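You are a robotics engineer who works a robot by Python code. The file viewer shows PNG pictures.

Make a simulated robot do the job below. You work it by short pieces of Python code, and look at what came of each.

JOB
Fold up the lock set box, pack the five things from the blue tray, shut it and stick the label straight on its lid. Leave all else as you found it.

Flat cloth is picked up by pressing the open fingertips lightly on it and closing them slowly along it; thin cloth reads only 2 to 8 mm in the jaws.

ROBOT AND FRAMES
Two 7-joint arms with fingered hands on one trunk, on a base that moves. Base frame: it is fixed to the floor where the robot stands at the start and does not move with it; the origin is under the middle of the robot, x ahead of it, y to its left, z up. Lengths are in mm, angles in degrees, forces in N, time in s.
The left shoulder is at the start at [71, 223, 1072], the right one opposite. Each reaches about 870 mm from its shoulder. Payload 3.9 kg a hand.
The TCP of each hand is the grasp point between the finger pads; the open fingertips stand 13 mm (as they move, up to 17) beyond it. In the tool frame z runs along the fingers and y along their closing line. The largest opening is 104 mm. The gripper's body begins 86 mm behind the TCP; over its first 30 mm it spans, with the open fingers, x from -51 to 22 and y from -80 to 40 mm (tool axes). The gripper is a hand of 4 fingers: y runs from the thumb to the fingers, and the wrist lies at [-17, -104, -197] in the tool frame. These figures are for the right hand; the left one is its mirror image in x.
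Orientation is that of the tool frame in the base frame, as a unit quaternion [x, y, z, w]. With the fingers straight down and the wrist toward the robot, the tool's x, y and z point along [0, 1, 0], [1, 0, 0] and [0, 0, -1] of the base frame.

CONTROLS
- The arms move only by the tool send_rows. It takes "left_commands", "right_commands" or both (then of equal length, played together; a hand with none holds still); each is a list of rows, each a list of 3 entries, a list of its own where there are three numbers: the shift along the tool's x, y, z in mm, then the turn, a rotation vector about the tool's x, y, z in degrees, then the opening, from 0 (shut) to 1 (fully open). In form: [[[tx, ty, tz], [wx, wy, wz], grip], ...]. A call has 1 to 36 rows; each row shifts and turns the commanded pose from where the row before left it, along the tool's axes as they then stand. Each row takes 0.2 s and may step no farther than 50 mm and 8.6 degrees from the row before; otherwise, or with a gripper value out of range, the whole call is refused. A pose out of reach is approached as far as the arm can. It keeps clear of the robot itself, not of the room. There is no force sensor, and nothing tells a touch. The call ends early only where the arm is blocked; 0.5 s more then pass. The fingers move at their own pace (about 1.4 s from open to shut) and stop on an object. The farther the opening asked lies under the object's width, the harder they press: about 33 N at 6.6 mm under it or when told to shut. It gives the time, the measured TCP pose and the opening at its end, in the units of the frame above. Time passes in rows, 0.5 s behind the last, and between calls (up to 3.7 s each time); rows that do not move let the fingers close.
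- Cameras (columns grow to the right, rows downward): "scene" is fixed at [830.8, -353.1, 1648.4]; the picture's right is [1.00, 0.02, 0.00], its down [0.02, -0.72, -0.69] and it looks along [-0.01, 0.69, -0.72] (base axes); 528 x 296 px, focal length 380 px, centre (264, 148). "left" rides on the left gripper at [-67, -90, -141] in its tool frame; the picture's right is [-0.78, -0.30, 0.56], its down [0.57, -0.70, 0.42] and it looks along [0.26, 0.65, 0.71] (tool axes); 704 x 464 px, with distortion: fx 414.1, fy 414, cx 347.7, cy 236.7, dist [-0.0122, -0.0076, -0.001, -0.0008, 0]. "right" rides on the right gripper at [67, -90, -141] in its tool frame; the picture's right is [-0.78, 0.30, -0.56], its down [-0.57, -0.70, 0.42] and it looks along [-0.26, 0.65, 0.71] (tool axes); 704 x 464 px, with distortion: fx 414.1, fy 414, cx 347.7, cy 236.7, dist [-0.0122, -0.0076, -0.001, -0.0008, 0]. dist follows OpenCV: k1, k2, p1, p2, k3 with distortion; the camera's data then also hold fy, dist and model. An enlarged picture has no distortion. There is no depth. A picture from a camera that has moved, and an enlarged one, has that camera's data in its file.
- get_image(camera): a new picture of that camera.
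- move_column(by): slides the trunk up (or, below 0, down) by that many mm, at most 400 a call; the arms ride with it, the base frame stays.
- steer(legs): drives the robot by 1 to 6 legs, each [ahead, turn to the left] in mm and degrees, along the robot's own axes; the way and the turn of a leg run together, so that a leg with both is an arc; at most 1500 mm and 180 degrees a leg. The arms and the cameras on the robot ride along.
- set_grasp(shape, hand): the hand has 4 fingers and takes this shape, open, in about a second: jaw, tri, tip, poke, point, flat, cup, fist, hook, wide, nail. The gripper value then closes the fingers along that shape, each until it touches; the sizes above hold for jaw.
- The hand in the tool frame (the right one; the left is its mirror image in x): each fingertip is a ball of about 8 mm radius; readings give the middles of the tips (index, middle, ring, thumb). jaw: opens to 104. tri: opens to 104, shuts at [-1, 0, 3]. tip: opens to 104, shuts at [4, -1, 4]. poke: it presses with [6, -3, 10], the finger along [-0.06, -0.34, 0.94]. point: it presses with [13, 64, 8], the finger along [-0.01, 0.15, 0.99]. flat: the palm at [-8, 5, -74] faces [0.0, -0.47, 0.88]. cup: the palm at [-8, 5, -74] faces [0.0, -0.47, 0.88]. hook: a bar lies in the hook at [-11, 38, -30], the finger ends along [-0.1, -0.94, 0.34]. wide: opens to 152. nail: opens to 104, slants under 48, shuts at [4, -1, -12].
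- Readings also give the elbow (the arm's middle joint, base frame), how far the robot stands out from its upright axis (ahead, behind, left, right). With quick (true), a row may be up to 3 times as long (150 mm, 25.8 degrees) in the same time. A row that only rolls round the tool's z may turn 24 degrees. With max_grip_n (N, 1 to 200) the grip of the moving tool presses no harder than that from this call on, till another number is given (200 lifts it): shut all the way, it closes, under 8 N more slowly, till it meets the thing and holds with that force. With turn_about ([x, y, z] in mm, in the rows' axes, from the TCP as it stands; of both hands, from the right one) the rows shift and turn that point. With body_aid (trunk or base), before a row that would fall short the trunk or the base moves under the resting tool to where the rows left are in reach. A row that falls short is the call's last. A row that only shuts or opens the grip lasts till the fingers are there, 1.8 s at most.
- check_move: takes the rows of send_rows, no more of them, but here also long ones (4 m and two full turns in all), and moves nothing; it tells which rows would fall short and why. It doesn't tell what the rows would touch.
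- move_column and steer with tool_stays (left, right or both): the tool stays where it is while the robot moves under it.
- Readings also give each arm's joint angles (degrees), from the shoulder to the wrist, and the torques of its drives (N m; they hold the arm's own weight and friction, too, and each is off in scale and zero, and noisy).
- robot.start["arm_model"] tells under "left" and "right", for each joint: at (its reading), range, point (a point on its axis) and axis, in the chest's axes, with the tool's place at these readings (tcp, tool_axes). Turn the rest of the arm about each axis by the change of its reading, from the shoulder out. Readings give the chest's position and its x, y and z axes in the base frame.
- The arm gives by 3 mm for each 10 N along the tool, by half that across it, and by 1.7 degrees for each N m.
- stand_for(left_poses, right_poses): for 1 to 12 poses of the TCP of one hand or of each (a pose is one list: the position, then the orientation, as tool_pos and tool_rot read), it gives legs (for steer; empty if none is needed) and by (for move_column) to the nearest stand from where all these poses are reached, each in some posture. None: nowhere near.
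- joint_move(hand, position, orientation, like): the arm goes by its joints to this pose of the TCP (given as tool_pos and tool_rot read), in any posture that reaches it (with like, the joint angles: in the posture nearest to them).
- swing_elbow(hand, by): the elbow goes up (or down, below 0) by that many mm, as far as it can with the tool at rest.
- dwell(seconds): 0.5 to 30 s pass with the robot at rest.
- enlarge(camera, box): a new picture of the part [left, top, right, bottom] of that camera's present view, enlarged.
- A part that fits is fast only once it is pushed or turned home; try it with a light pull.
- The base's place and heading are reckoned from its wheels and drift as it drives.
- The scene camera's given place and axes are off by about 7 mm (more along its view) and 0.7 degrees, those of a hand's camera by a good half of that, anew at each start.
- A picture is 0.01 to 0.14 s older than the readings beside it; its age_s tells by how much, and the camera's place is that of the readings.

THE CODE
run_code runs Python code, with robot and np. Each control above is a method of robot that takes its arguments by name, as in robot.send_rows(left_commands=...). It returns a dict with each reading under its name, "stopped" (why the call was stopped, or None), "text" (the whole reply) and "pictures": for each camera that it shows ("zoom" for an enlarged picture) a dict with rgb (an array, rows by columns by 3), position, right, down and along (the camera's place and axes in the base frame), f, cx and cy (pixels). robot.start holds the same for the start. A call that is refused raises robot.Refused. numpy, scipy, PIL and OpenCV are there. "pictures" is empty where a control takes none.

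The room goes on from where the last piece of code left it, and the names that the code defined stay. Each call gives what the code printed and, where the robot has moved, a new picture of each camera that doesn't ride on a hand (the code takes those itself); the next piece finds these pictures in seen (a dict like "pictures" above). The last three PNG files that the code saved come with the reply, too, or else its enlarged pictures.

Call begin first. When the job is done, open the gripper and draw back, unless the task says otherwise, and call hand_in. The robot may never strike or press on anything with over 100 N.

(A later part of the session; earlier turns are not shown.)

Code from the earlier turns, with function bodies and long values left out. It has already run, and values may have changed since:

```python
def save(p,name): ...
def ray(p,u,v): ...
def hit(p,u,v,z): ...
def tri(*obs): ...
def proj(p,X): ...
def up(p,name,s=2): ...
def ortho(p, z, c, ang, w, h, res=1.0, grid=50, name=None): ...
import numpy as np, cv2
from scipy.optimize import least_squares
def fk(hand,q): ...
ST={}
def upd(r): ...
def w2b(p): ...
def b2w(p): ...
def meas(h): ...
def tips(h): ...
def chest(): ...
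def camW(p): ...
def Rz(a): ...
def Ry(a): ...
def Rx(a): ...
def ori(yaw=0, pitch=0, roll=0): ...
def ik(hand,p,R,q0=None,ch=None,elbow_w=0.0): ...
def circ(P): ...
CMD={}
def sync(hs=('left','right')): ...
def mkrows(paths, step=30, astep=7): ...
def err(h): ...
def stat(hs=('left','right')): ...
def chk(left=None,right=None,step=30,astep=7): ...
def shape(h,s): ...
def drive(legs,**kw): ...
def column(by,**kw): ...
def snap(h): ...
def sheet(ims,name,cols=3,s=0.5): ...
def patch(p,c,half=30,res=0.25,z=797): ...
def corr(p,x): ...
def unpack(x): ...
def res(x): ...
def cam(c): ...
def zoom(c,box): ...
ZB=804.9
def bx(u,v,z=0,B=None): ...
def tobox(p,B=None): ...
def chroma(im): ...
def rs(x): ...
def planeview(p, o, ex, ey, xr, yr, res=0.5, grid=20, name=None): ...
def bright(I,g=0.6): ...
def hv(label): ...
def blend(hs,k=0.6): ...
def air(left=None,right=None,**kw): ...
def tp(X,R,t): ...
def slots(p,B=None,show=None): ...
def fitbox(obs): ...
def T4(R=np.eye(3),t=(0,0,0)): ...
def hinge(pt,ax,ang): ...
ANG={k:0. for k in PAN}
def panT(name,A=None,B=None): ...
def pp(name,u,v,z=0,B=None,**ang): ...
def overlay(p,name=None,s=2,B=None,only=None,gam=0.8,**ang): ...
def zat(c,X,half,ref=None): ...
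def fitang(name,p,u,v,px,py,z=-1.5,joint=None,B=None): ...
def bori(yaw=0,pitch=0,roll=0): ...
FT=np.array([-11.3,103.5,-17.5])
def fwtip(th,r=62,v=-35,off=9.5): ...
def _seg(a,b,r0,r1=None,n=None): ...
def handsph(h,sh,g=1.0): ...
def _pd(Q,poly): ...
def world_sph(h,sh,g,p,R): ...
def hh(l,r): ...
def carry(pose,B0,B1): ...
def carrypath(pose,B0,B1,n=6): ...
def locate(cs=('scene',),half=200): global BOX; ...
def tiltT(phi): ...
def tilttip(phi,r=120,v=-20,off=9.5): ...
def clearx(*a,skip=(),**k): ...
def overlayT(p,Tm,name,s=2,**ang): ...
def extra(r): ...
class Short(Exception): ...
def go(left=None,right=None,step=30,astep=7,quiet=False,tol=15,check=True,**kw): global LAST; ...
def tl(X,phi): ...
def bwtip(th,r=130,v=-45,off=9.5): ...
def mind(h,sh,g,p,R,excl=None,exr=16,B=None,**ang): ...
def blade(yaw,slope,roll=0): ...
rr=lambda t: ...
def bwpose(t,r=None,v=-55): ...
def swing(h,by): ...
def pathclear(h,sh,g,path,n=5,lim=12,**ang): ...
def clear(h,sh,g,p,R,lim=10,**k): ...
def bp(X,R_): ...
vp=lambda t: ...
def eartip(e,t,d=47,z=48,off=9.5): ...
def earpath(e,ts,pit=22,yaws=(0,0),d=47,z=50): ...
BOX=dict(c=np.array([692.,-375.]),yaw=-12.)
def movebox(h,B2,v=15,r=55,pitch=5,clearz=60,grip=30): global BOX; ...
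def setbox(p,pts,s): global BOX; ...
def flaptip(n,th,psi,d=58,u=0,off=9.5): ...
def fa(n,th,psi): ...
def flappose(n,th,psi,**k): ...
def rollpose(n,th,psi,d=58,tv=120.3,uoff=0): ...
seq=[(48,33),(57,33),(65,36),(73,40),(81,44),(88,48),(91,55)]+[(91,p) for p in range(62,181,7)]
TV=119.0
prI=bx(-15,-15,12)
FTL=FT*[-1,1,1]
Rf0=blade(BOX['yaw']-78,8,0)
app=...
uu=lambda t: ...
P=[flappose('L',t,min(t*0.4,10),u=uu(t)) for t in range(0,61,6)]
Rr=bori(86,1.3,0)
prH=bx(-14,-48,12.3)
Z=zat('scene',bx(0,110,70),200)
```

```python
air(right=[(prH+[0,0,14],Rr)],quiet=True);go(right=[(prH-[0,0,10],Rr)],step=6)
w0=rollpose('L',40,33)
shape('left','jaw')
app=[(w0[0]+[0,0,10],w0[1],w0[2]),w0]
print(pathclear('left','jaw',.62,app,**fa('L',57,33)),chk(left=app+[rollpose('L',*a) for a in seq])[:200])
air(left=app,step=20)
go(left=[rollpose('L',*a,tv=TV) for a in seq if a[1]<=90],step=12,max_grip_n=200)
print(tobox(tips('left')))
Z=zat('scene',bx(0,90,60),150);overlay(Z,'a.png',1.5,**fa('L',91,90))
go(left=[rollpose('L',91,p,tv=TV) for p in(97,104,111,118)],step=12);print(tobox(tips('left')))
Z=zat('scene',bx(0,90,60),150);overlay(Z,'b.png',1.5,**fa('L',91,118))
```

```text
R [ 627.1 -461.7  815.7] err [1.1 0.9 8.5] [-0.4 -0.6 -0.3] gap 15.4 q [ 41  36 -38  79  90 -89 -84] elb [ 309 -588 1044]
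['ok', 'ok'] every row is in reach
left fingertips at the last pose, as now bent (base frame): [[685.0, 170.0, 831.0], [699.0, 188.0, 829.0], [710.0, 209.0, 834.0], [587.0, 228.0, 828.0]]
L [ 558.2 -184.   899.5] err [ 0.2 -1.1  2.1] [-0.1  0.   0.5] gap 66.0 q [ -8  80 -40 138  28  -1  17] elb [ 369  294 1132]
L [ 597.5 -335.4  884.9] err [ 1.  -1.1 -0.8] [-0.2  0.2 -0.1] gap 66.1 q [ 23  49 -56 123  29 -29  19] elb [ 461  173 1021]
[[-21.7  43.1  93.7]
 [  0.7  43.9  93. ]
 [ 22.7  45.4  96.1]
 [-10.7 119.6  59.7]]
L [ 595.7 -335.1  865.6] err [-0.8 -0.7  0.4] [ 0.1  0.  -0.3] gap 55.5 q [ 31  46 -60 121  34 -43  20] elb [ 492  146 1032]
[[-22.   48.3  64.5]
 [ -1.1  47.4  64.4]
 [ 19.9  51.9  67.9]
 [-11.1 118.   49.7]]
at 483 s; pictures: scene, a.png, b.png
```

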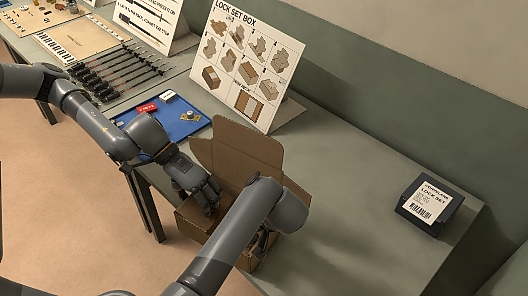

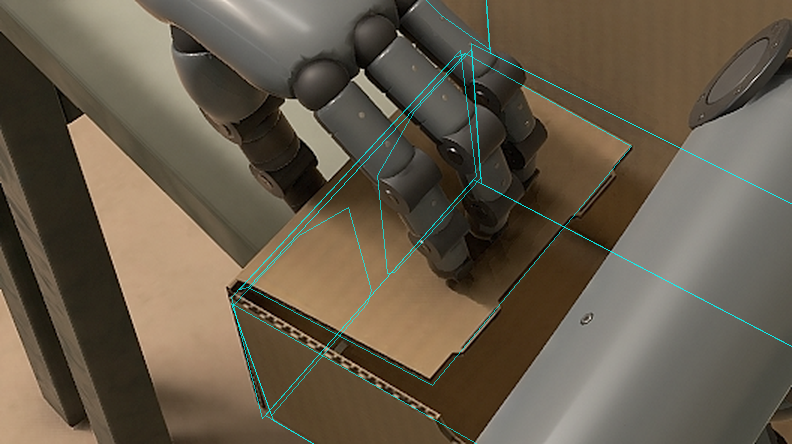

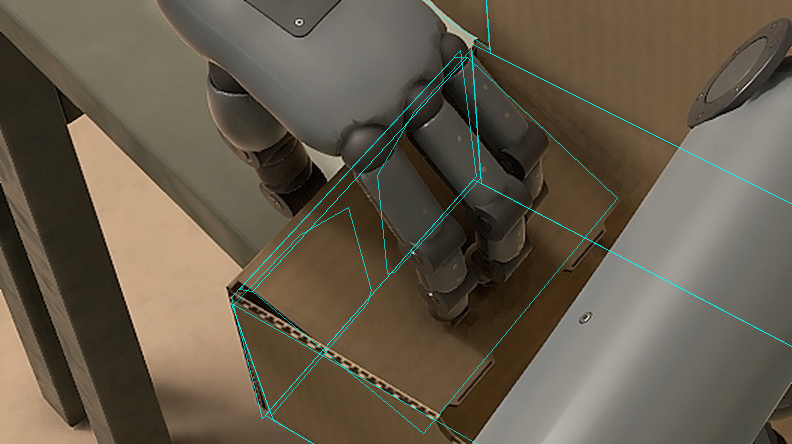

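```python
go(left=[rollpose('L',91,p,tv=TV) for p in(125,132,139,146,153,160,165,170,175,180)],step=12);print(tobox(tips('left')))
go(left=[(None,None,0.0)],max_grip_n=200)
upd(robot.dwell(seconds=1.5));stat(['left']);print(tobox(tips('left')))
Z=zat('scene',bx(0,100,20),90);overlay(Z,'a.png',1.5,only=['base','iL'],**fa('L',90,180))
```

```text
L [ 591.2 -317.7  842.3] err [ 0.1 -4.7 11.2] [-0.9 -0.6 -0.4] gap 24.3 q [ 36  46 -63 119  40 -53  19] elb [ 510  131 1045]
[[-20.6  83.8  35.4]
 [ -1.9  82.4  36.5]
 [ 18.7  82.3  38.3]
 [-11.2 116.3  36.4]]
L [ 591.1 -317.3  842.3] err [ 0.  -4.3 11.2] [-1.  -0.4 -0.5] gap 23.6 q [ 36  46 -63 119  40 -53  19] elb [ 510  131 1045]
L [ 592.4 -317.7  842.2] err [ 1.4 -4.7 11.1] [-1.  -0.5 -0.3] gap 23.6 q [ 36  46 -63 119  40 -53  19] elb [ 512  136 1041]
[[-18.7  84.   35.9]
 [ -0.6  82.1  36.4]
 [ 20.   82.   38.2]
 [-10.  115.9  36.3]]
at 488 s; pictures: scene, a.png
```

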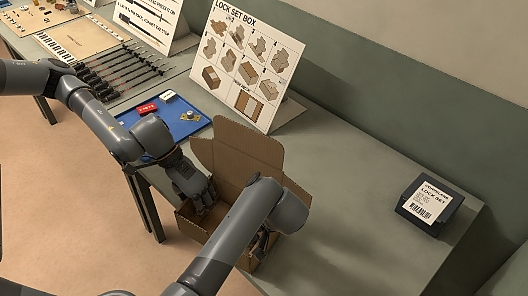

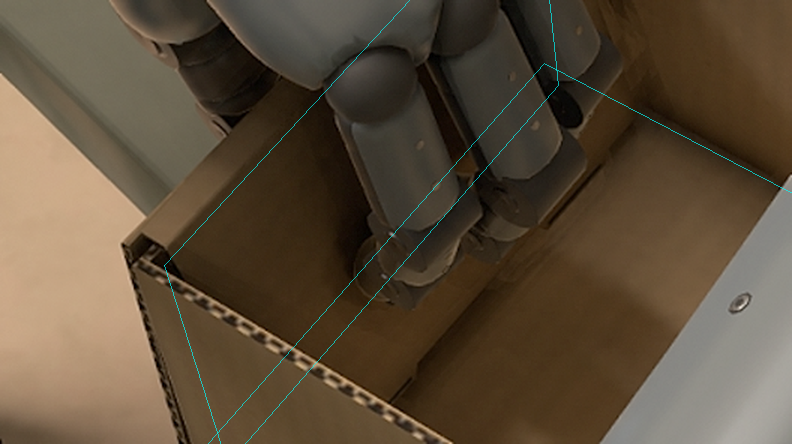

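```python
p=CMD['left'][0]
for dz in(5,9,12):
    go(left=[(p+[0,-dz*0.2,dz],None,0.0)],step=3)
    if ST['left_finger_gap']<14: break
upd(robot.dwell(seconds=1));stat(['left']);print(tobox(tips('left')))
Z=zat('scene',bx(0,100,20),90);overlay(Z,'a.png',1.5,only=['base','iL'],**fa('L',90,180))
```

```text
L [ 592.3 -317.6  842.4] err [ 1.2 -3.6  6.3] [-0.7 -0.4 -0.1] gap 23.3 q [ 37  46 -63 119  40 -54  20] elb [ 507  132 1043]
L [ 591.3 -317.1  841.8] err [ 0.2 -2.3  1.7] [-0.3 -0.2 -0.1] gap 21.0 q [ 37  46 -63 119  40 -54  20] elb [ 509  131 1043]
L [ 591.2 -314.4  841.5] err [ 0.2  1.  -1.6] [0.2 0.2 0.1] gap 13.6 q [ 37  46 -63 120  41 -55  20] elb [ 509  131 1043]
L [ 591.3 -314.5  841.6] err [ 0.2  0.9 -1.5] [0.3 0.  0.1] gap 13.3 q [ 37  46 -63 120  41 -55  20] elb [ 509  131 1043]
[[-18.9  93.9  34.3]
 [  0.6  91.8  34.2]
 [ 19.8  90.6  37.3]
 [-10.3 112.6  36.7]]
at 492 s; pictures: scene, a.png
```

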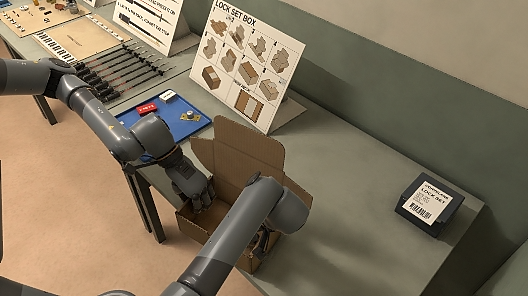

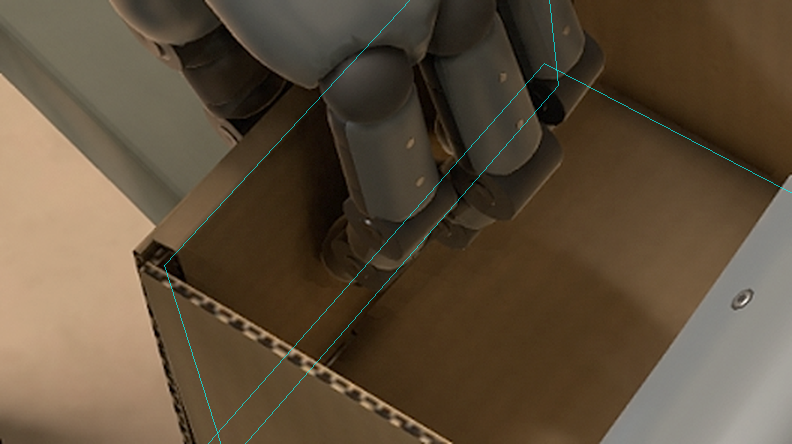

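```python
go(left=[(CMD['left'][0]+[0,0,-5],None,0.0)],step=3)
go(left=[(None,None,0.2),(None,None,0.35)]);ANG.update(fa('L',90,180))
air(left=[(CMD['left'][0]+[0,0,90],None),(bx(-40,190,170),bori(-75,0,0),0.6)],quiet=True)
air(right=[(prH+[0,0,125],None),(bx(-70,-200,170),bori(45,0,0),0.6)],quiet=True)
L=cam('left');R=cam('right')
save(zat('left',bx(0,-95,20),75,L),'a.png');save(zat('right',bx(0,95,20),75,R),'b.png')
overlay(zat('scene',bx(0,0,60),200),'c.png',2)
```

```text
L [ 591.4 -314.9  841.2] err [0.4 0.5 3.1] [-0.1 -0.2 -0.1] gap 12.6 q [ 37  46 -63 119  41 -54  20] elb [ 509  131 1043]
L [ 591.3 -315.6  835.8] err [ 0.3 -0.1 -2.3] [ 0.   0.  -0.1] gap 35.4 q [ 36  46 -64 119  40 -54  20] elb [ 509  132 1042]
at 501 s; pictures: scene, a.png, b.png, c.png
```

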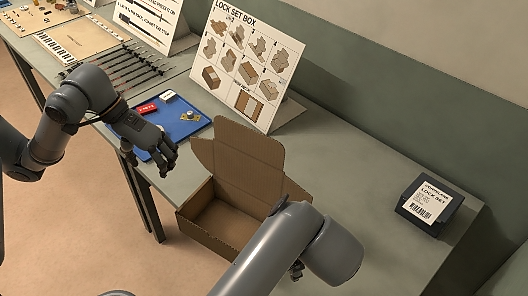

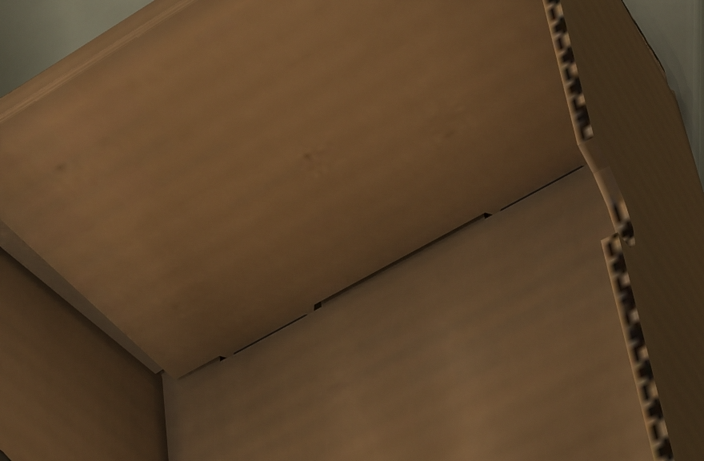

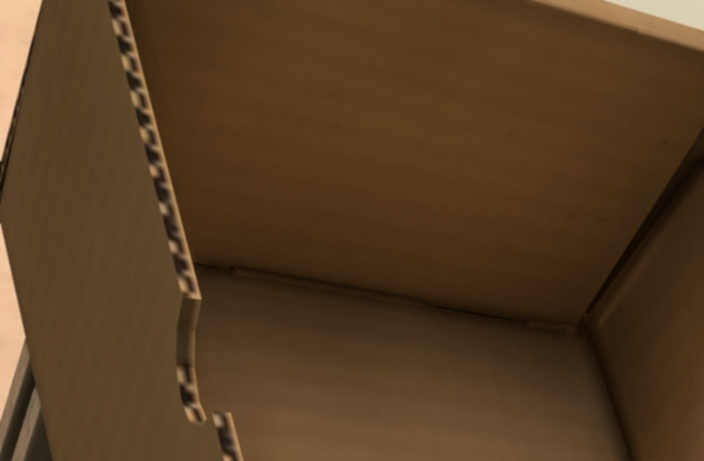

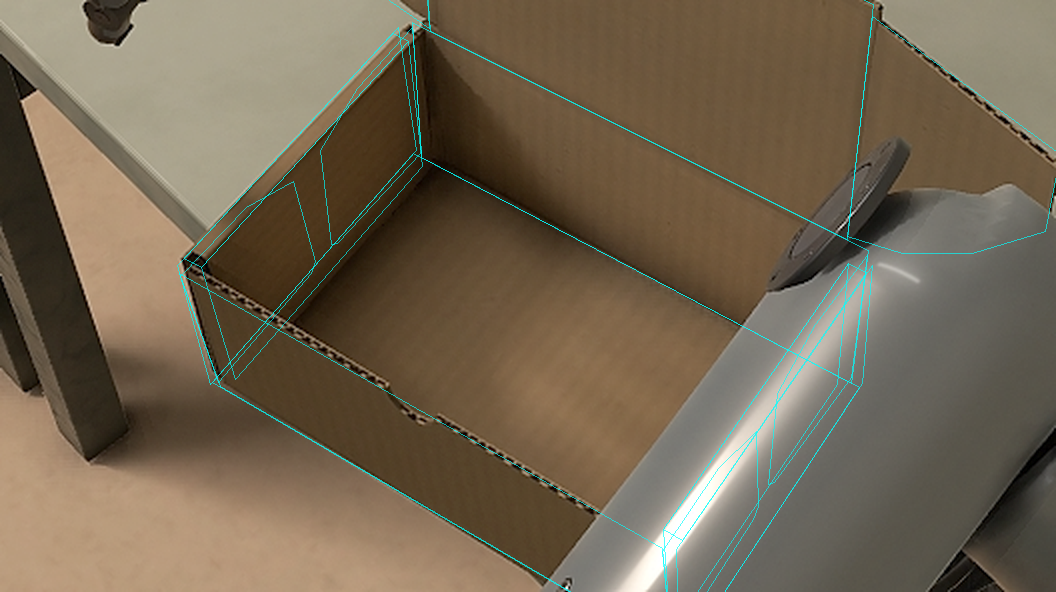

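```python
air(left=[([600,-40,1010],ori(-40,0,0))],quiet=True)
air(right=[(bx(-66,-60,150),bori(15,5,0),0.35)],quiet=True)
movebox('right',dict(c=np.array([688.,-335.]),yaw=-18.),v=-25)
air(right=[([560,-520,1000],ori(10,0,0))],quiet=True)
air(left=[([680,110,990],ori(-30,-12,0),1.0)])
L1=cam('left');save(L1,'a.png')
ZS=zoom('scene',[100,85,220,165]);up(ZS,'b.png')
overlay(zat('scene',bx(0,0,60),200),'c.png',1.5)
```

```text
Traceback (most recent call last):
  File "code98", line 2, in <module>
    air(left=[([600,-40,1010],ori(-40,0,0))],quiet=True)
    ~~~^^^^^^^^^^^^^^^^^^^^^^^^^^^^^^^^^^^^^^^^^^^^^^^^^
  File "code22", line 6, in air
    ok=go(left=left,right=right,**kw);blend([h for h,v in(('left',left),('right',right)) if v]);return ok
  File "code44", line 14, in go
    if 'every row is in reach' not in t: raise Short('not sent: '+t[:600])
                                         ^^^^^^^^^^^^^^^^^^^^^^^^^^^^^^^^^
Short: not sent: left hand would fall short: row 2, 3, 4, 5, 6, 7 (row 2: the arm would meet the robot's body; short by 26.0 mm and 3.0 degrees; another posture of the arm reaches the last pose; with body_aid the robot looks for a place from which the rows are in reach)
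left fingertips at the last pose, as now bent (base frame): [[484.0, 400.0, 1006.0], [482.0, 420.0, 1006.0], [480.0, 442.0, 1010.0], [405.0, 401.0, 1007.0]]
at 501 s; pictures: scene
```

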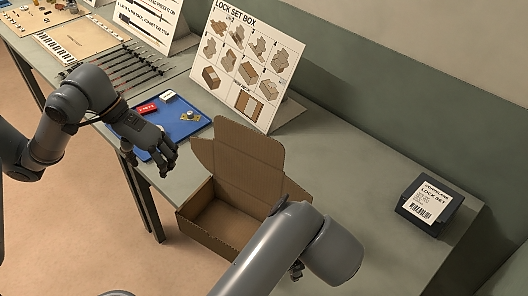

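```python
column(70,tool_stays='both')
air(left=[([590,-100,975],ori(-50,0,0)),([680,-20,990],ori(-40,0,0))],quiet=True)
air(right=[(bx(-66,-60,150),bori(15,5,0),0.35)],quiet=True)
movebox('right',dict(c=np.array([688.,-335.]),yaw=-18.),v=-25)
air(right=[([560,-520,1000],ori(10,0,0))],quiet=True)
air(left=[([690,130,980],ori(-30,-12,0),1.0)])
L1=cam('left');save(L1,'a.png')
ZS=zoom('scene',[100,85,220,165]);up(ZS,'b.png')
overlay(zat('scene',bx(0,0,60),200),'c.png',1.5)
```

```text
chest [ 150.6 -163.7 1271.4] None
R [ 611.7 -335.3  861.3] err [-2.1  2.6 -1.2] [-0.3  0.   0. ] gap 0.0 q [  4  12 -46 107 -19 -70  47] elb [ 171 -450  987]
L [689.9 129.6 981.5] err [-0.1 -0.4  1.5] [ 0.  -0.1 -0. ] gap 93.9 q [  -2   26   25  122   39 -103  -16] elb [ 340  153 1016]
at 522 s; pictures: scene, a.png, b.png, c.png
```

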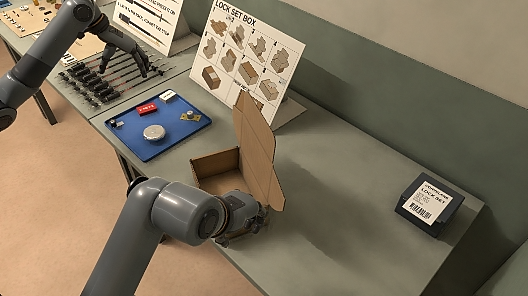

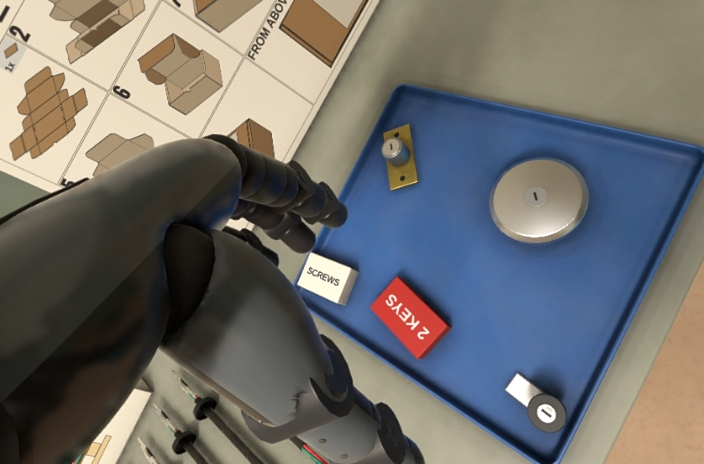

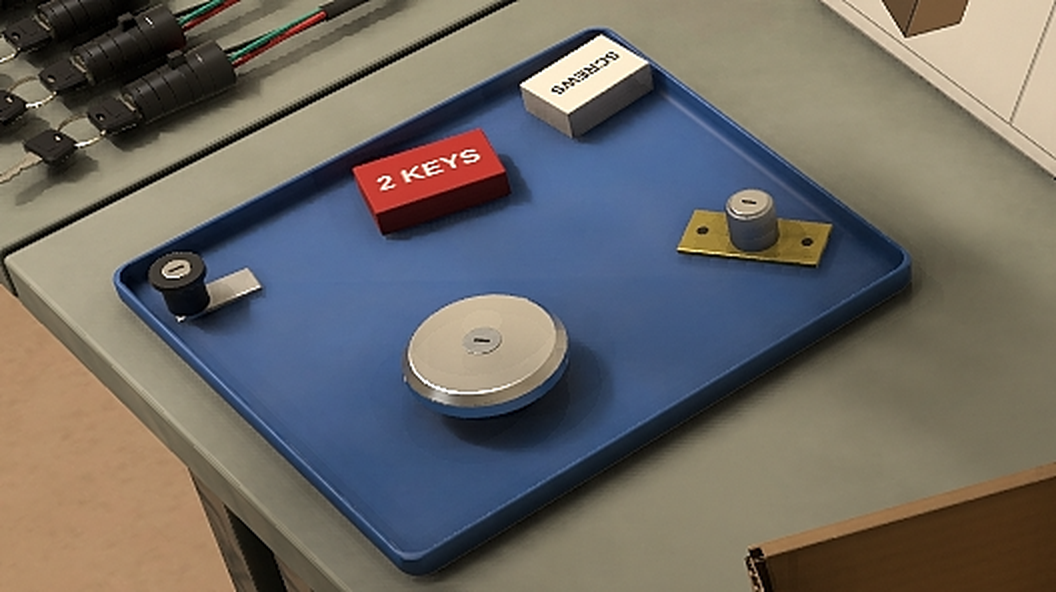

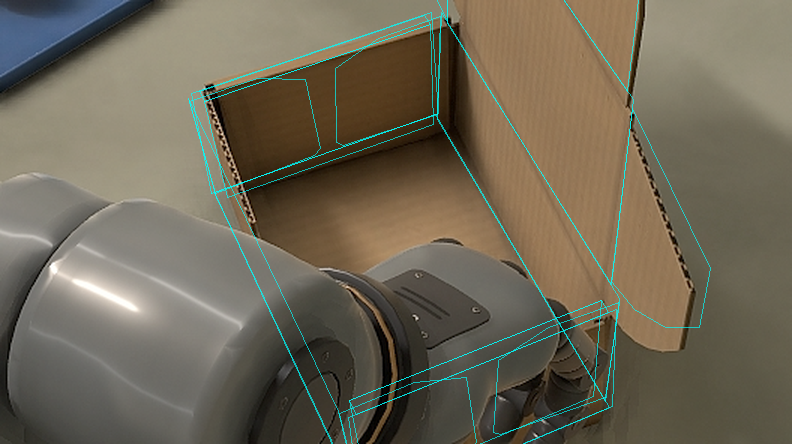

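```python
def T2(l,s): 
    X,e=tri((L1,*l),(ZS,(s[0]+.5)/2-.5,(s[1]+.5)/2-.5));return X,e[0]
for n,l,s in(('cap',(536,197),(482,341)),('seat',(392,147),(749,202)),('hole1',(397,134),(807,242)),('hole2',(403,178),(702,231)),('side',(546,412),(176,269)),
 ('k1',(398,277),(505,170)),('k2',(449,326),(375,210)),('k3',(420,358),(352,166)),('k4',(372,308),(480,128)),
 ('s1',(312,252),(652,62)),('s2',(352,270),(568,113)),('s3',(339,304),(520,84)),('s4',(297,285),(603,34))): print(n,*T2(l,s))
air(left=[([700,190,950],ori(-10,-15,0),1.0)],right=[([480,-600,1000],ori(0,0,0))])
L2=cam('left');save(L2,'a.png')
Z=zat('scene',bx(0,0,60),200);overlay(Z,'c.png',2)
```

```text
cap [680.7   9.2 830.1] 2.0
seat [816.2   6.6 827.1] 2.2
hole1 [830.6 -13.2 808. ] 1.8
hole2 [801.5  25.4 807.8] 1.8
side [612.8 139.9 829.1] 1.6
k1 [754.8 109.1 818.9] 2.8
k2 [696.9 123.3 821.3] 2.9
k3 [705.2 155.9 822. ] 3.0
k4 [763.5 143.2 818.1] 3.1
s1 [848.5 127.7 818.7] 3.2
s2 [798.5 123.4 818.8] 2.9
s3 [793.8 155.7 819.7] 3.3
s4 [845.4 162.7 818.1] 2.6
L [698.  188.6 949.3] err [-2.  -1.4 -0.7] [-0.2 -0.1  0. ] gap 93.9 q [ -2  26  28 114  31 -99  -6] elb [ 340  154 1016]
R [ 477.9 -601.9  998.5] err [-2.1 -1.9 -1.5] [-0.1  0.1 -0.3] gap 34.2 q [-12  37   8 137  42 -82   4] elb [  60 -557 1041]
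at 527 s; pictures: scene, a.png, c.png
```

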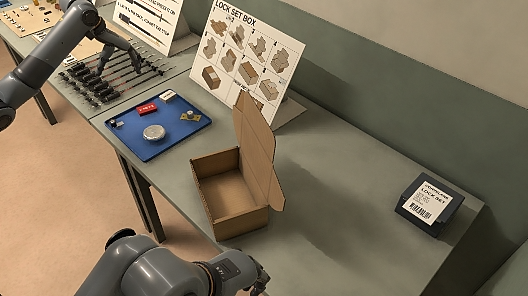

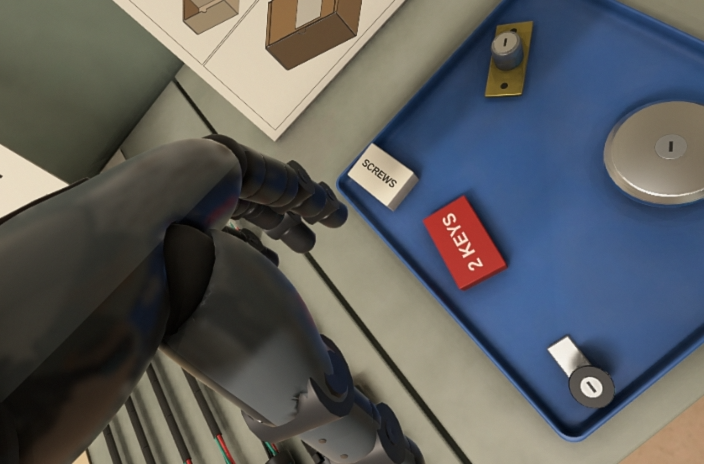

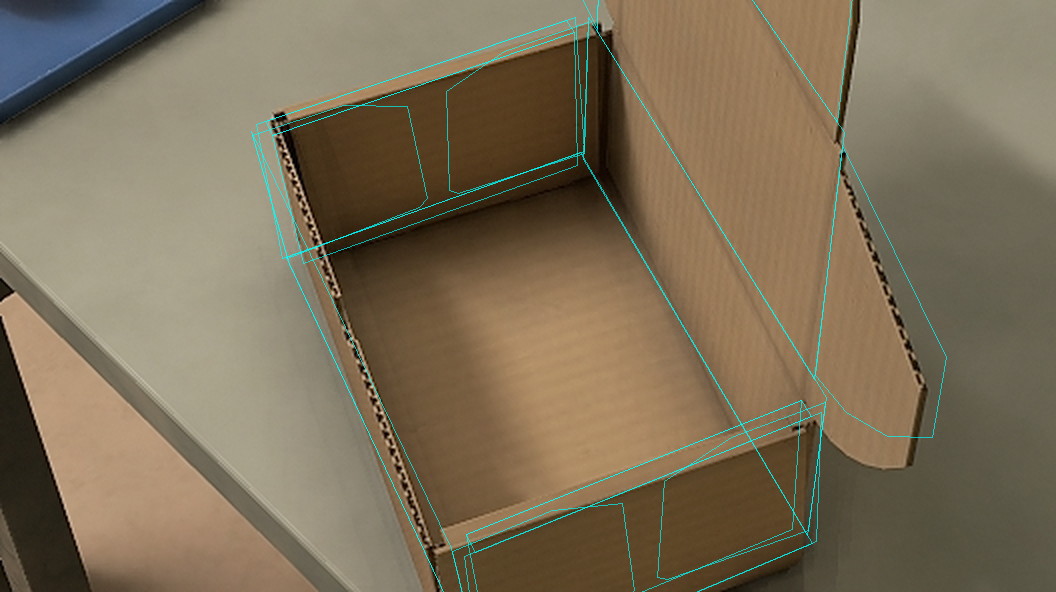

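```python
def setbox3(obs):
    global BOX
    def f(x):
        B=dict(c=x[:2],yaw=x[2]);return np.concatenate([proj(p,bx(*X,B=B))[0]-((np.array(px)+.5)/s-.5) for p,s,X,px in obs])
    r=least_squares(f,np.r_[BOX['c'],BOX['yaw']]);BOX=dict(c=r.x[:2],yaw=float(r.x[2]));print(BOX,r.fun)
setbox3([(Z,2,(-68,111,82),(272,115)),(Z,2,(-68,-111,82),(438,556)),(Z,2,(68,-111,82),(819,424))])
overlay(Z,'a.png',2)
for n,a,b in(('cap',(536,197),(671,146)),('seat',(392,147),(505,43)),('hole2',(403,178),(504,86)),('side',(546,412),(591,387)),('k2',(449,326),(507,266)),('k4',(372,308),(423,218)),('s4',(297,285),(348,171))): print(n,tri((L1,*a),(L2,*b)))
ortho(L2,820,(730,90),0,260,300,0.35,20,'b.png')
```

```text
{'c': array([ 688.1, -336. ]), 'yaw': -21.359248502360423} [-1.2 -2.5  3.5  0.  -2.7  2.2]
cap (array([679.1,   9.7, 832.5]), [1.2, 1.2])
seat (array([817.1,   5.4, 823.8]), [1.0, 1.0])
hole2 (array([802.5,  24.4, 803.9]), [0.8, 0.8])
side (array([611.4, 140.6, 826. ]), [0.2, 0.2])
k2 (array([696.2, 123.9, 814.2]), [0.3, 0.3])
k4 (array([761.6, 142.3, 819.5]), [2.2, 2.2])
s4 (array([822.6, 156.9, 847.2]), [1.6, 1.6])
at 527 s; pictures: a.png, b.png
```

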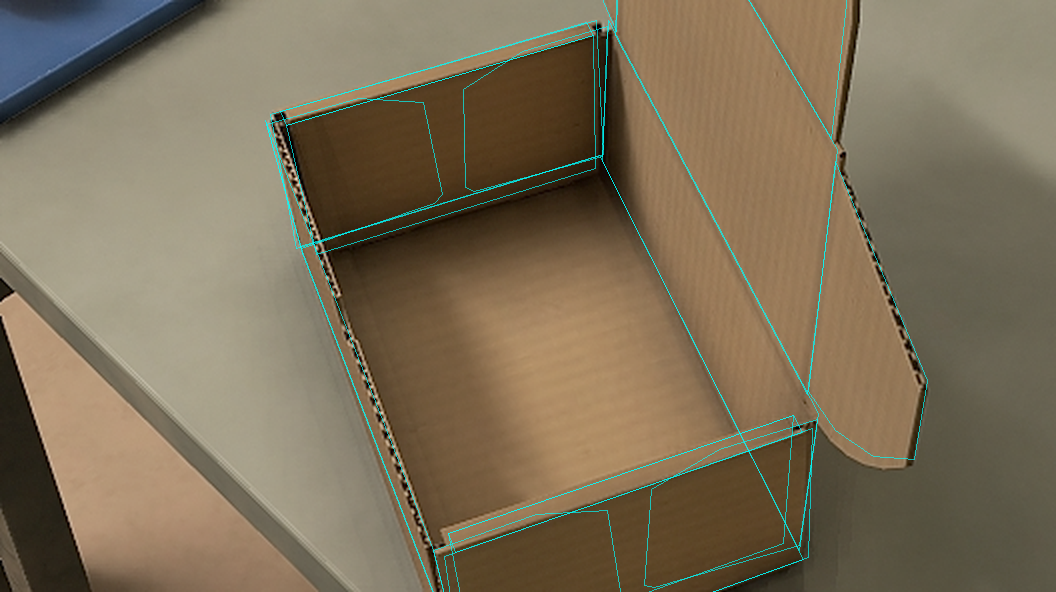

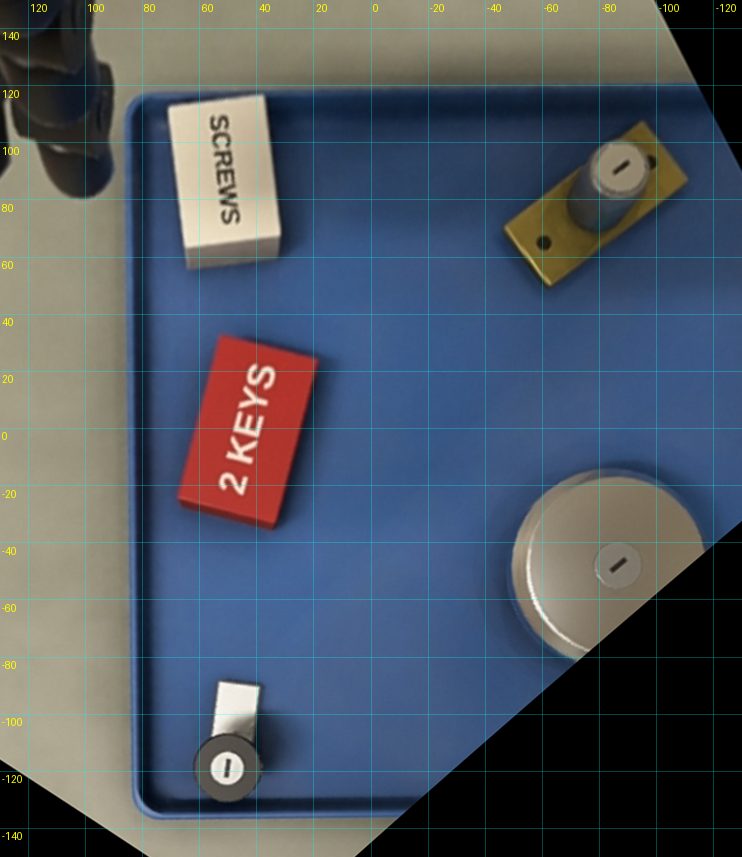

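```python
Z1=zoom('scene',[128,85,184,122])
ims=[ortho(p,816,(780,135),0,110,160,0.25,10) for p in(L2,Z1)]
sheet([bright(i,0.7) for i in ims],'a.png',2,1)
s=(np.array([572,137])+.5)/2-.5
print(hit(ZS,*s,804.5),hit(ZS,283.75,56.25,819),hit(ZS,283.75,56.25,822))
```

```text
[801.5 125.8 804.5] [801.8 125.  819. ] [800.  121.4 822. ]
at 529 s; pictures: a.png
```

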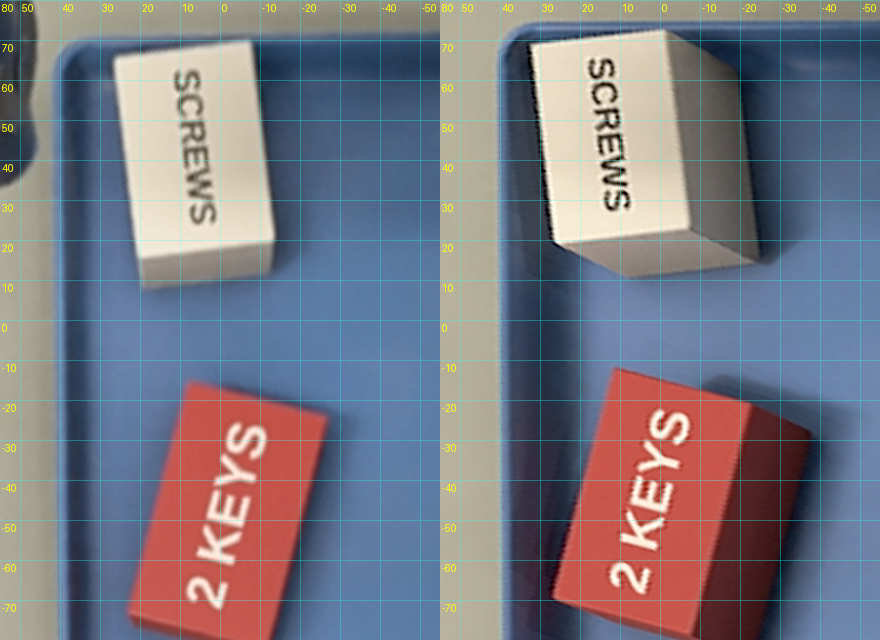

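```python
column(-100,tool_stays='left')
shape('left','tri')
go(left=[(None,None,0.45)],quiet=True);print(ST['left_fingertips'])
KY=np.array([730.5,133.3]);Rk=ori(-104,0,0)
def vpose(xy,z,R,t=(0,0,3.5)): return tp([xy[0],xy[1],z],R,t)
kg=KY+Rz(-14)[:2,:2]@[3,0]
air(left=[([720,140,900],ori(-70,0,0)),(vpose(kg,850,Rk),Rk)])
print(tips('left'))
L=cam('left');save(L,'a.png');ortho(L,820,KY,-14,140,140,0.3,10,'b.png')
```

```text
chest [ 150.2 -164.2 1174.9] None
[[-9.5, 30.8, 3.6], [10.8, 30.9, 3.8], [30.1, -6.9, -53.7], [-0.9, -31.2, 3.4]]
L [732.5 134.1 853.4] err [-0.9  1.5 -0.1] [ 0.2  0.3 -0. ] gap 46.4 q [   9   56    8   86   93 -102  -82] elb [ 424  234 1023]
[[715.8 106.5 849.8]
 [735.4 101.5 849.5]
 [763.6 133.3 906.9]
 [739.9 164.8 850.8]]
at 540 s; pictures: scene, a.png, b.png
```

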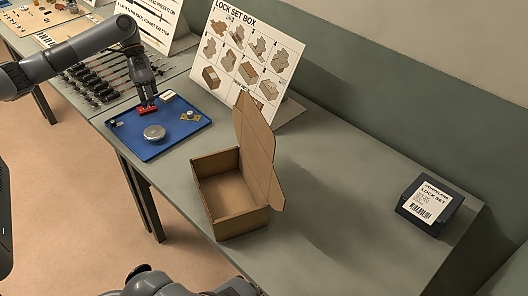

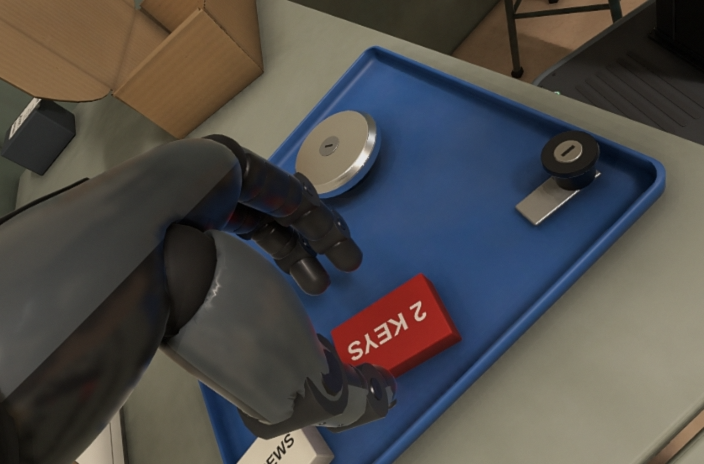

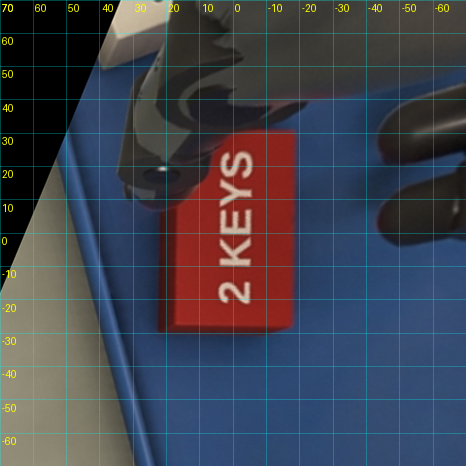

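```python
kg=KY+Rz(-14)[:2,:2]@[3,-1.2]
air(left=[(vpose(kg,835,Rk),Rk,0.405)],step=10);print(tips('left'))
go(left=[(vpose(kg,815.5,Rk),Rk)],step=6);print(tips('left'))
go(left=[(None,None,0.0)],max_grip_n=12);print(tips('left'))
go(left=[(CMD['left'][0]+[0,-2,40],None)],step=10)
L=cam('left');save(L,'a.png')
```

```text
L [733.3 132.7 838.7] err [0.2 1.3 0.2] [0.1 0.5 0. ] gap 42.3 q [  10   56    7   85   92 -101  -84] elb [ 427  234 1021]
[[717.6 107.9 835.2]
 [737.5 101.3 834.3]
 [764.6 132.  892.2]
 [740.9 161.2 835.2]]
L [732.1 132.4 821.1] err [-1.   1.   2.1] [ 0.3 -0.2 -0.1] gap 42.3 q [  9  54   6  84  90 -99 -86] elb [ 419  230 1014]
[[716.4 107.7 817.3]
 [736.3 101.1 816.7]
 [762.9 131.5 874.9]
 [739.9 160.9 817.8]]
L [732.3 132.4 820.9] err [-0.8  1.   1.9] [ 0.1 -0.2 -0.1] gap 32.3 q [  9  54   6  84  90 -99 -86] elb [ 419  230 1014]
[[717.9 112.  816.2]
 [737.2 107.5 817.6]
 [762.8 131.5 879.7]
 [737.6 155.7 817. ]]
L [735.  128.8 860.3] err [ 1.9 -0.6  1.3] [ 0.1 -0.5 -0. ] gap 31.8 q [  10   56    9   88   93 -102  -82] elb [ 424  236 1023]
at 546 s; pictures: scene, a.png
```

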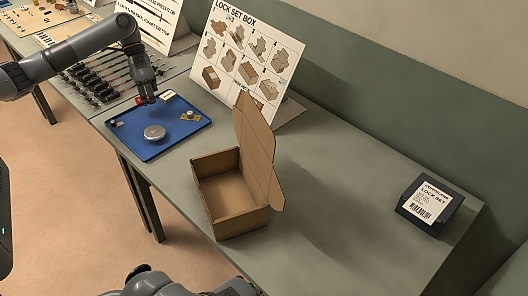

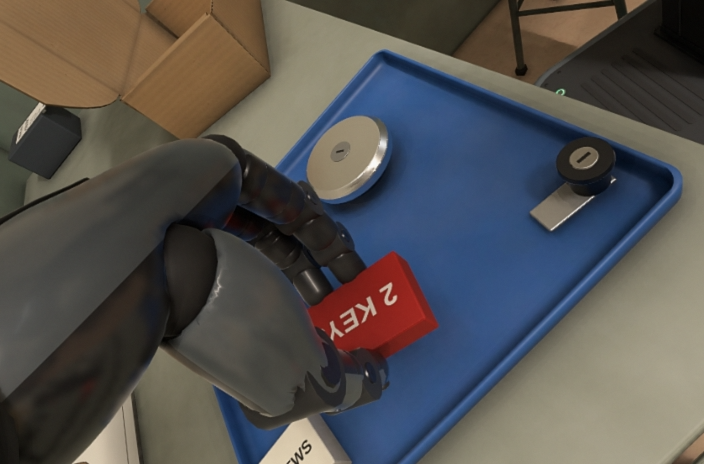

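```python
def putin(u,v,z,ryaw,g,gopen,sh='tri',roll=0,pitch=0):
    R_=bori(ryaw,pitch,roll);tg=bx(u,v,z)
    path=[(np.r_[CMD['left'][0][:2],950],None),(bx(-25,260,150),bori((ryaw-60)/2,0,0)),(bx(min(u,-12),v,140),R_),(bx(u,v,110),R_),(tg+[0,0,14],R_)]
    print(pathclear('left',sh,g,path),clearx('left',sh,gopen,tg,R_,skip=('base','table')))
    return path,tg,R_
path,tg,R_=putin(-2,-6,17,-90,.34,.45)
air(left=path[:3],quiet=True);air(left=path[3:4],quiet=True);air(left=path[4:],step=20)
go(left=[(tg,R_)],step=4)
go(left=[(None,None,0.45)]);air(left=[(tg+[0,0,50],None),(bx(-15,0,140),None)],quiet=True)
overlay(zat('scene',bx(0,0,40),160),'a.png',1.5);save(cam('left'),'b.png')
```

```text
['ok', 'ok', 'ok', 'ok', 'ok'] []
L [ 684.6 -339.6  834.8] err [ 0.5  1.3 -1.1] [-0.1  0.1 -0.1] gap 30.3 q [ 45  28 -42  88  77 -74 -45] elb [ 538   37 1008]
L [ 683.7 -340.7  822.7] err [-0.4  0.2  0.8] [-0.1  0.1 -0. ] gap 30.0 q [ 44  28 -43  87  77 -73 -46] elb [ 532   37 1003]
L [ 683.9 -340.9  822.8] err [-0.2 -0.   0.9] [-0.1  0.1 -0. ] gap 46.2 q [ 45  28 -43  87  77 -73 -46] elb [ 532   37 1003]
at 556 s; pictures: scene, a.png, b.png
```

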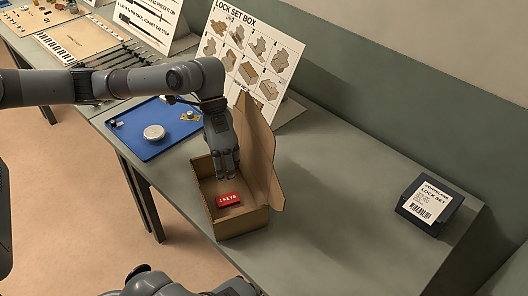

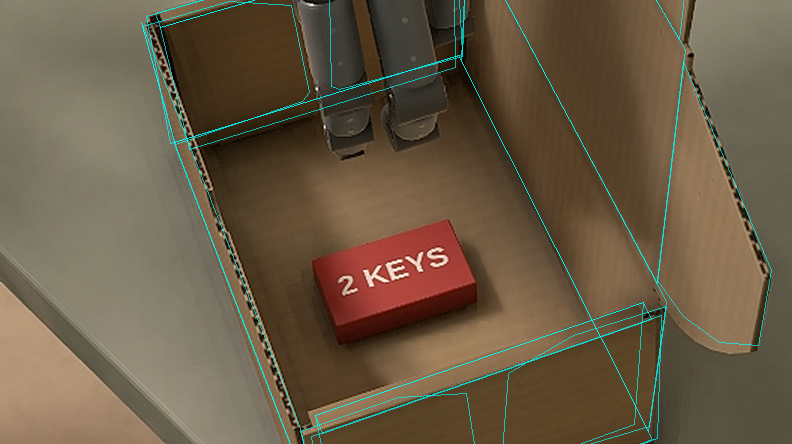

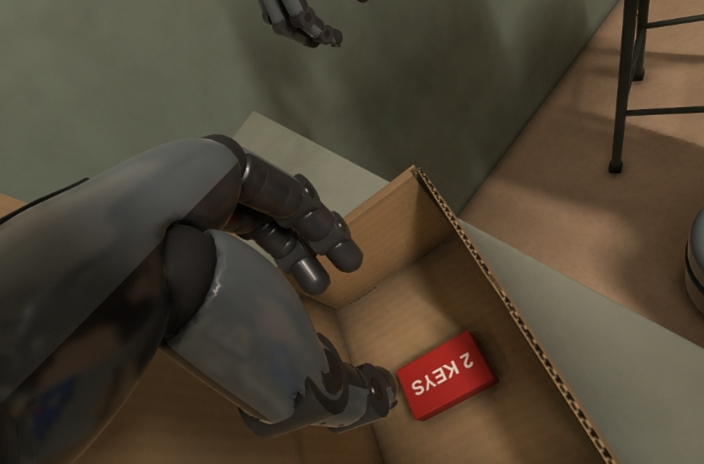

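```python
def back_to_tray(xy,R_,g,z=860):
    air(left=[(bx(-25,260,150),ori(-75,0,0),g),(np.r_[xy[0]-40,xy[1]-30,930],R_),(vpose(xy,z,R_),R_)],quiet=True)
Rs=ori(-84,0,0);SC=np.array([820.5,141.5]);TH=np.array([-0.7,-36.6,3.3])
back_to_tray(SC+[-2,-6],Rs,0.55);stat(['left'])
L=cam('left');ortho(L,820.5,SC,6,140,140,0.3,10,'a.png')
def thp(b,z): return (tp([818+ (158-b)*0.1,b,z],Rs,TH),Rs)
air(left=[thp(171,835)],step=10);print(tips('left'))
go(left=[thp(170,827),thp(167,823.5),thp(162,820),thp(157,816.5),thp(154,815.5)],step=3);print(tips('left'))
L=cam('left');save(L,'b.png');Z1=zoom('scene',[128,75,190,118]);up(Z1,'c.png',1)
```

```text
L [816.1 135.  866.4] err [-1.  -0.2  1.2] [-0.1 -0.  -0.1] gap 56.4 q [ 23  60  -2  71  93 -89 -72] elb [ 472  218 1055]
L [822.8 133.1 838.1] err [ 1.5 -1.6 -0.2] [-0.  -0.1  0. ] gap 56.4 q [ 24  58  -4  67  92 -87 -75] elb [ 477  212 1049]
[[816.9  96.4 834. ]
 [837.7  98.  834. ]
 [852.2 143.1 892.6]
 [819.2 170.2 834.8]]
L [822.7 119.4 818.3] err [-0.2  1.7 -0.5] [ 0.1 -0.  -0.1] gap 56.0 q [ 24  56  -6  66  90 -85 -75] elb [ 478  204 1039]
[[816.8  82.7 814.1]
 [837.6  84.2 814. ]
 [852.2 129.2 872.8]
 [819.2 156.5 815.1]]
at 564 s; pictures: scene, a.png, b.png, c.png
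```

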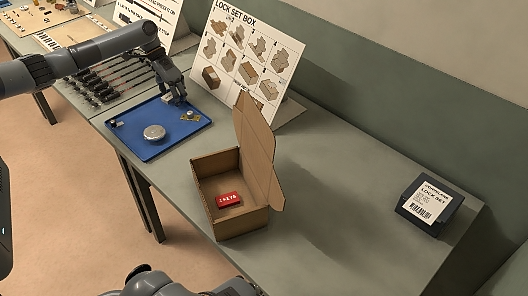

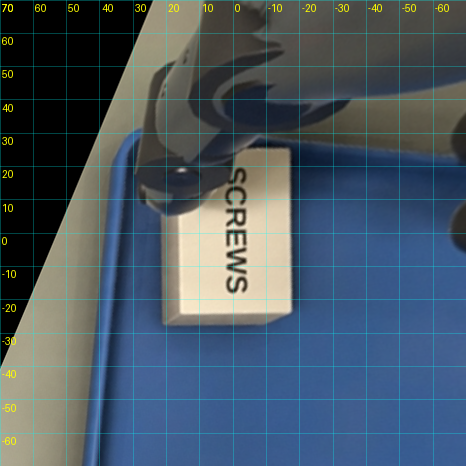

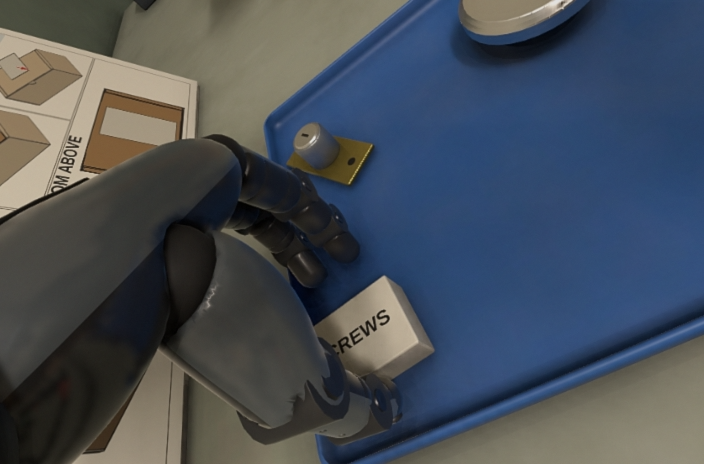

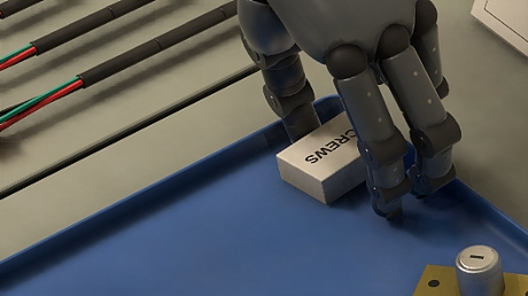

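```python
go(left=[(vpose([819.5,130.5],816.5,Rs),Rs,0.39)],step=3)
go(left=[(None,None,0.0)],max_grip_n=12);print(tips('left'))
zg=meas('left')[0][2]
go(left=[(CMD['left'][0]+[-3,0,8],None),(CMD['left'][0]+[-6,0,45],None)],step=8)
save(cam('left'),'a.png')
path,tg,R_=putin(-3,-6,zg-805+14.5,-90,.34,.45)
air(left=path[:3],quiet=True);air(left=path[3:4],quiet=True);air(left=path[4:],step=20)
overlay(zat('scene',bx(0,0,30),110),'b.png',1.5,only=['base'])
```

```text
L [820.2 131.3 819. ] err [ 0.7  0.8 -1. ] [ 0.1 -0.  -0.1] gap 39.9 q [ 24  56  -5  66  90 -86 -77] elb [ 473  205 1041]
L [820.2 133.5 819.8] err [ 0.7  3.  -0.2] [ 0.1 -0.  -0.1] gap 29.0 q [ 24  56  -5  66  90 -86 -77] elb [ 475  207 1043]
[[813.7 111.2 816.4]
 [833.1 111.3 815.7]
 [849.8 142.8 878.7]
 [817.4 157.  816.9]]
L [813.  131.8 863.5] err [-0.5  1.3 -1.5] [ 0.2 -0.1 -0.1] gap 28.9 q [ 21  60  -3  73  94 -88 -71] elb [ 465  225 1053]
['ok', 'ok', 'ok', 'ok', 'ok'] []
L [ 685.3 -341.5  844.6] err [ 2.1 -0.9 -3.6] [-0.1 -0.1  0.1] gap 29.3 q [ 45  27 -40  88  76 -76 -44] elb [ 534   33 1009]
at 576 s; pictures: scene, a.png, b.png
```

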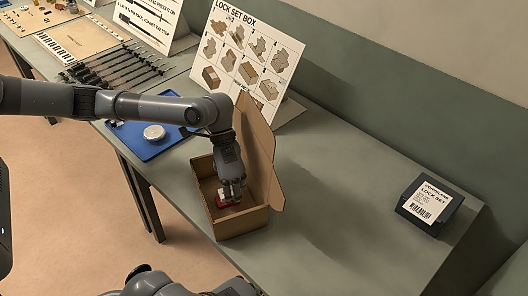

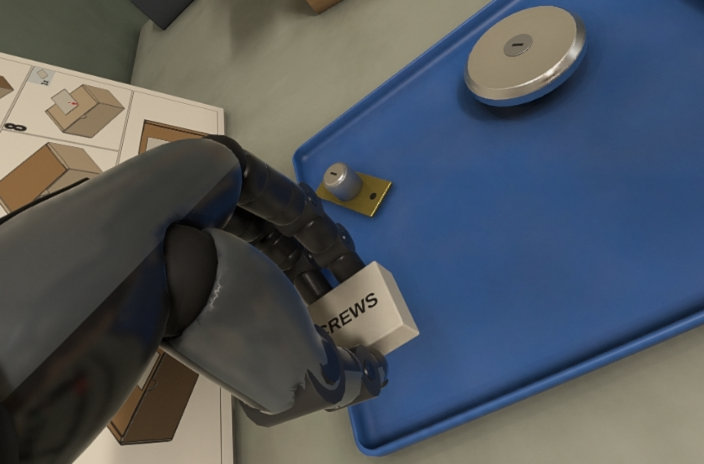

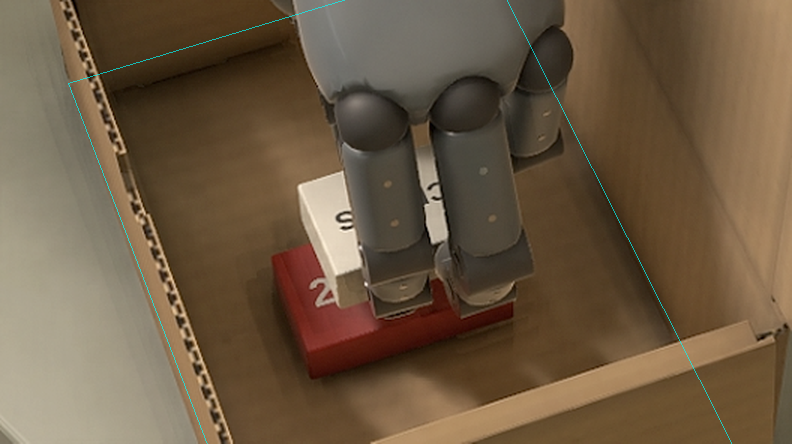

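```python
go(left=[(tg+bx(-2,0,0)-bx(0,0,0),R_)],step=4)
go(left=[(None,None,0.45)]);air(left=[(tg+[0,0,50],None),(bx(-15,0,140),None)],quiet=True)
L=cam('left');ortho(L,ZB+29,BOX['c'],BOX['yaw'],230,160,0.4,10,'a.png')
Rc=ori(-25,0,0);CP=np.array([680.5,9.5])
air(left=[(bx(-25,260,150),ori(-55,0,0),0.82),(vpose(CP,900,Rc),Rc),(vpose(CP,860,Rc),Rc)])
L=cam('left');save(L,'b.png');ortho(L,830,CP,-25,140,140,0.3,10,'c.png')
```

```text
L [ 681.  -339.9  834.5] err [-0.3 -0.1  0.3] [-0.1 -0.1  0.1] gap 29.3 q [ 44  27 -41  89  75 -75 -45] elb [ 532   39 1002]
L [ 681.  -339.8  834.6] err [-0.2 -0.   0.4] [-0.1 -0.1  0.1] gap 46.2 q [ 44  27 -41  89  75 -75 -45] elb [ 529   37 1004]
L [682.5  14.3 864.4] err [2.  4.8 0.9] [ 0.   0.  -0.4] gap 85.8 q [-19  53   1 134  38 -66  23] elb [ 302  264 1004]
at 583 s; pictures: scene, a.png, b.png, c.png
```

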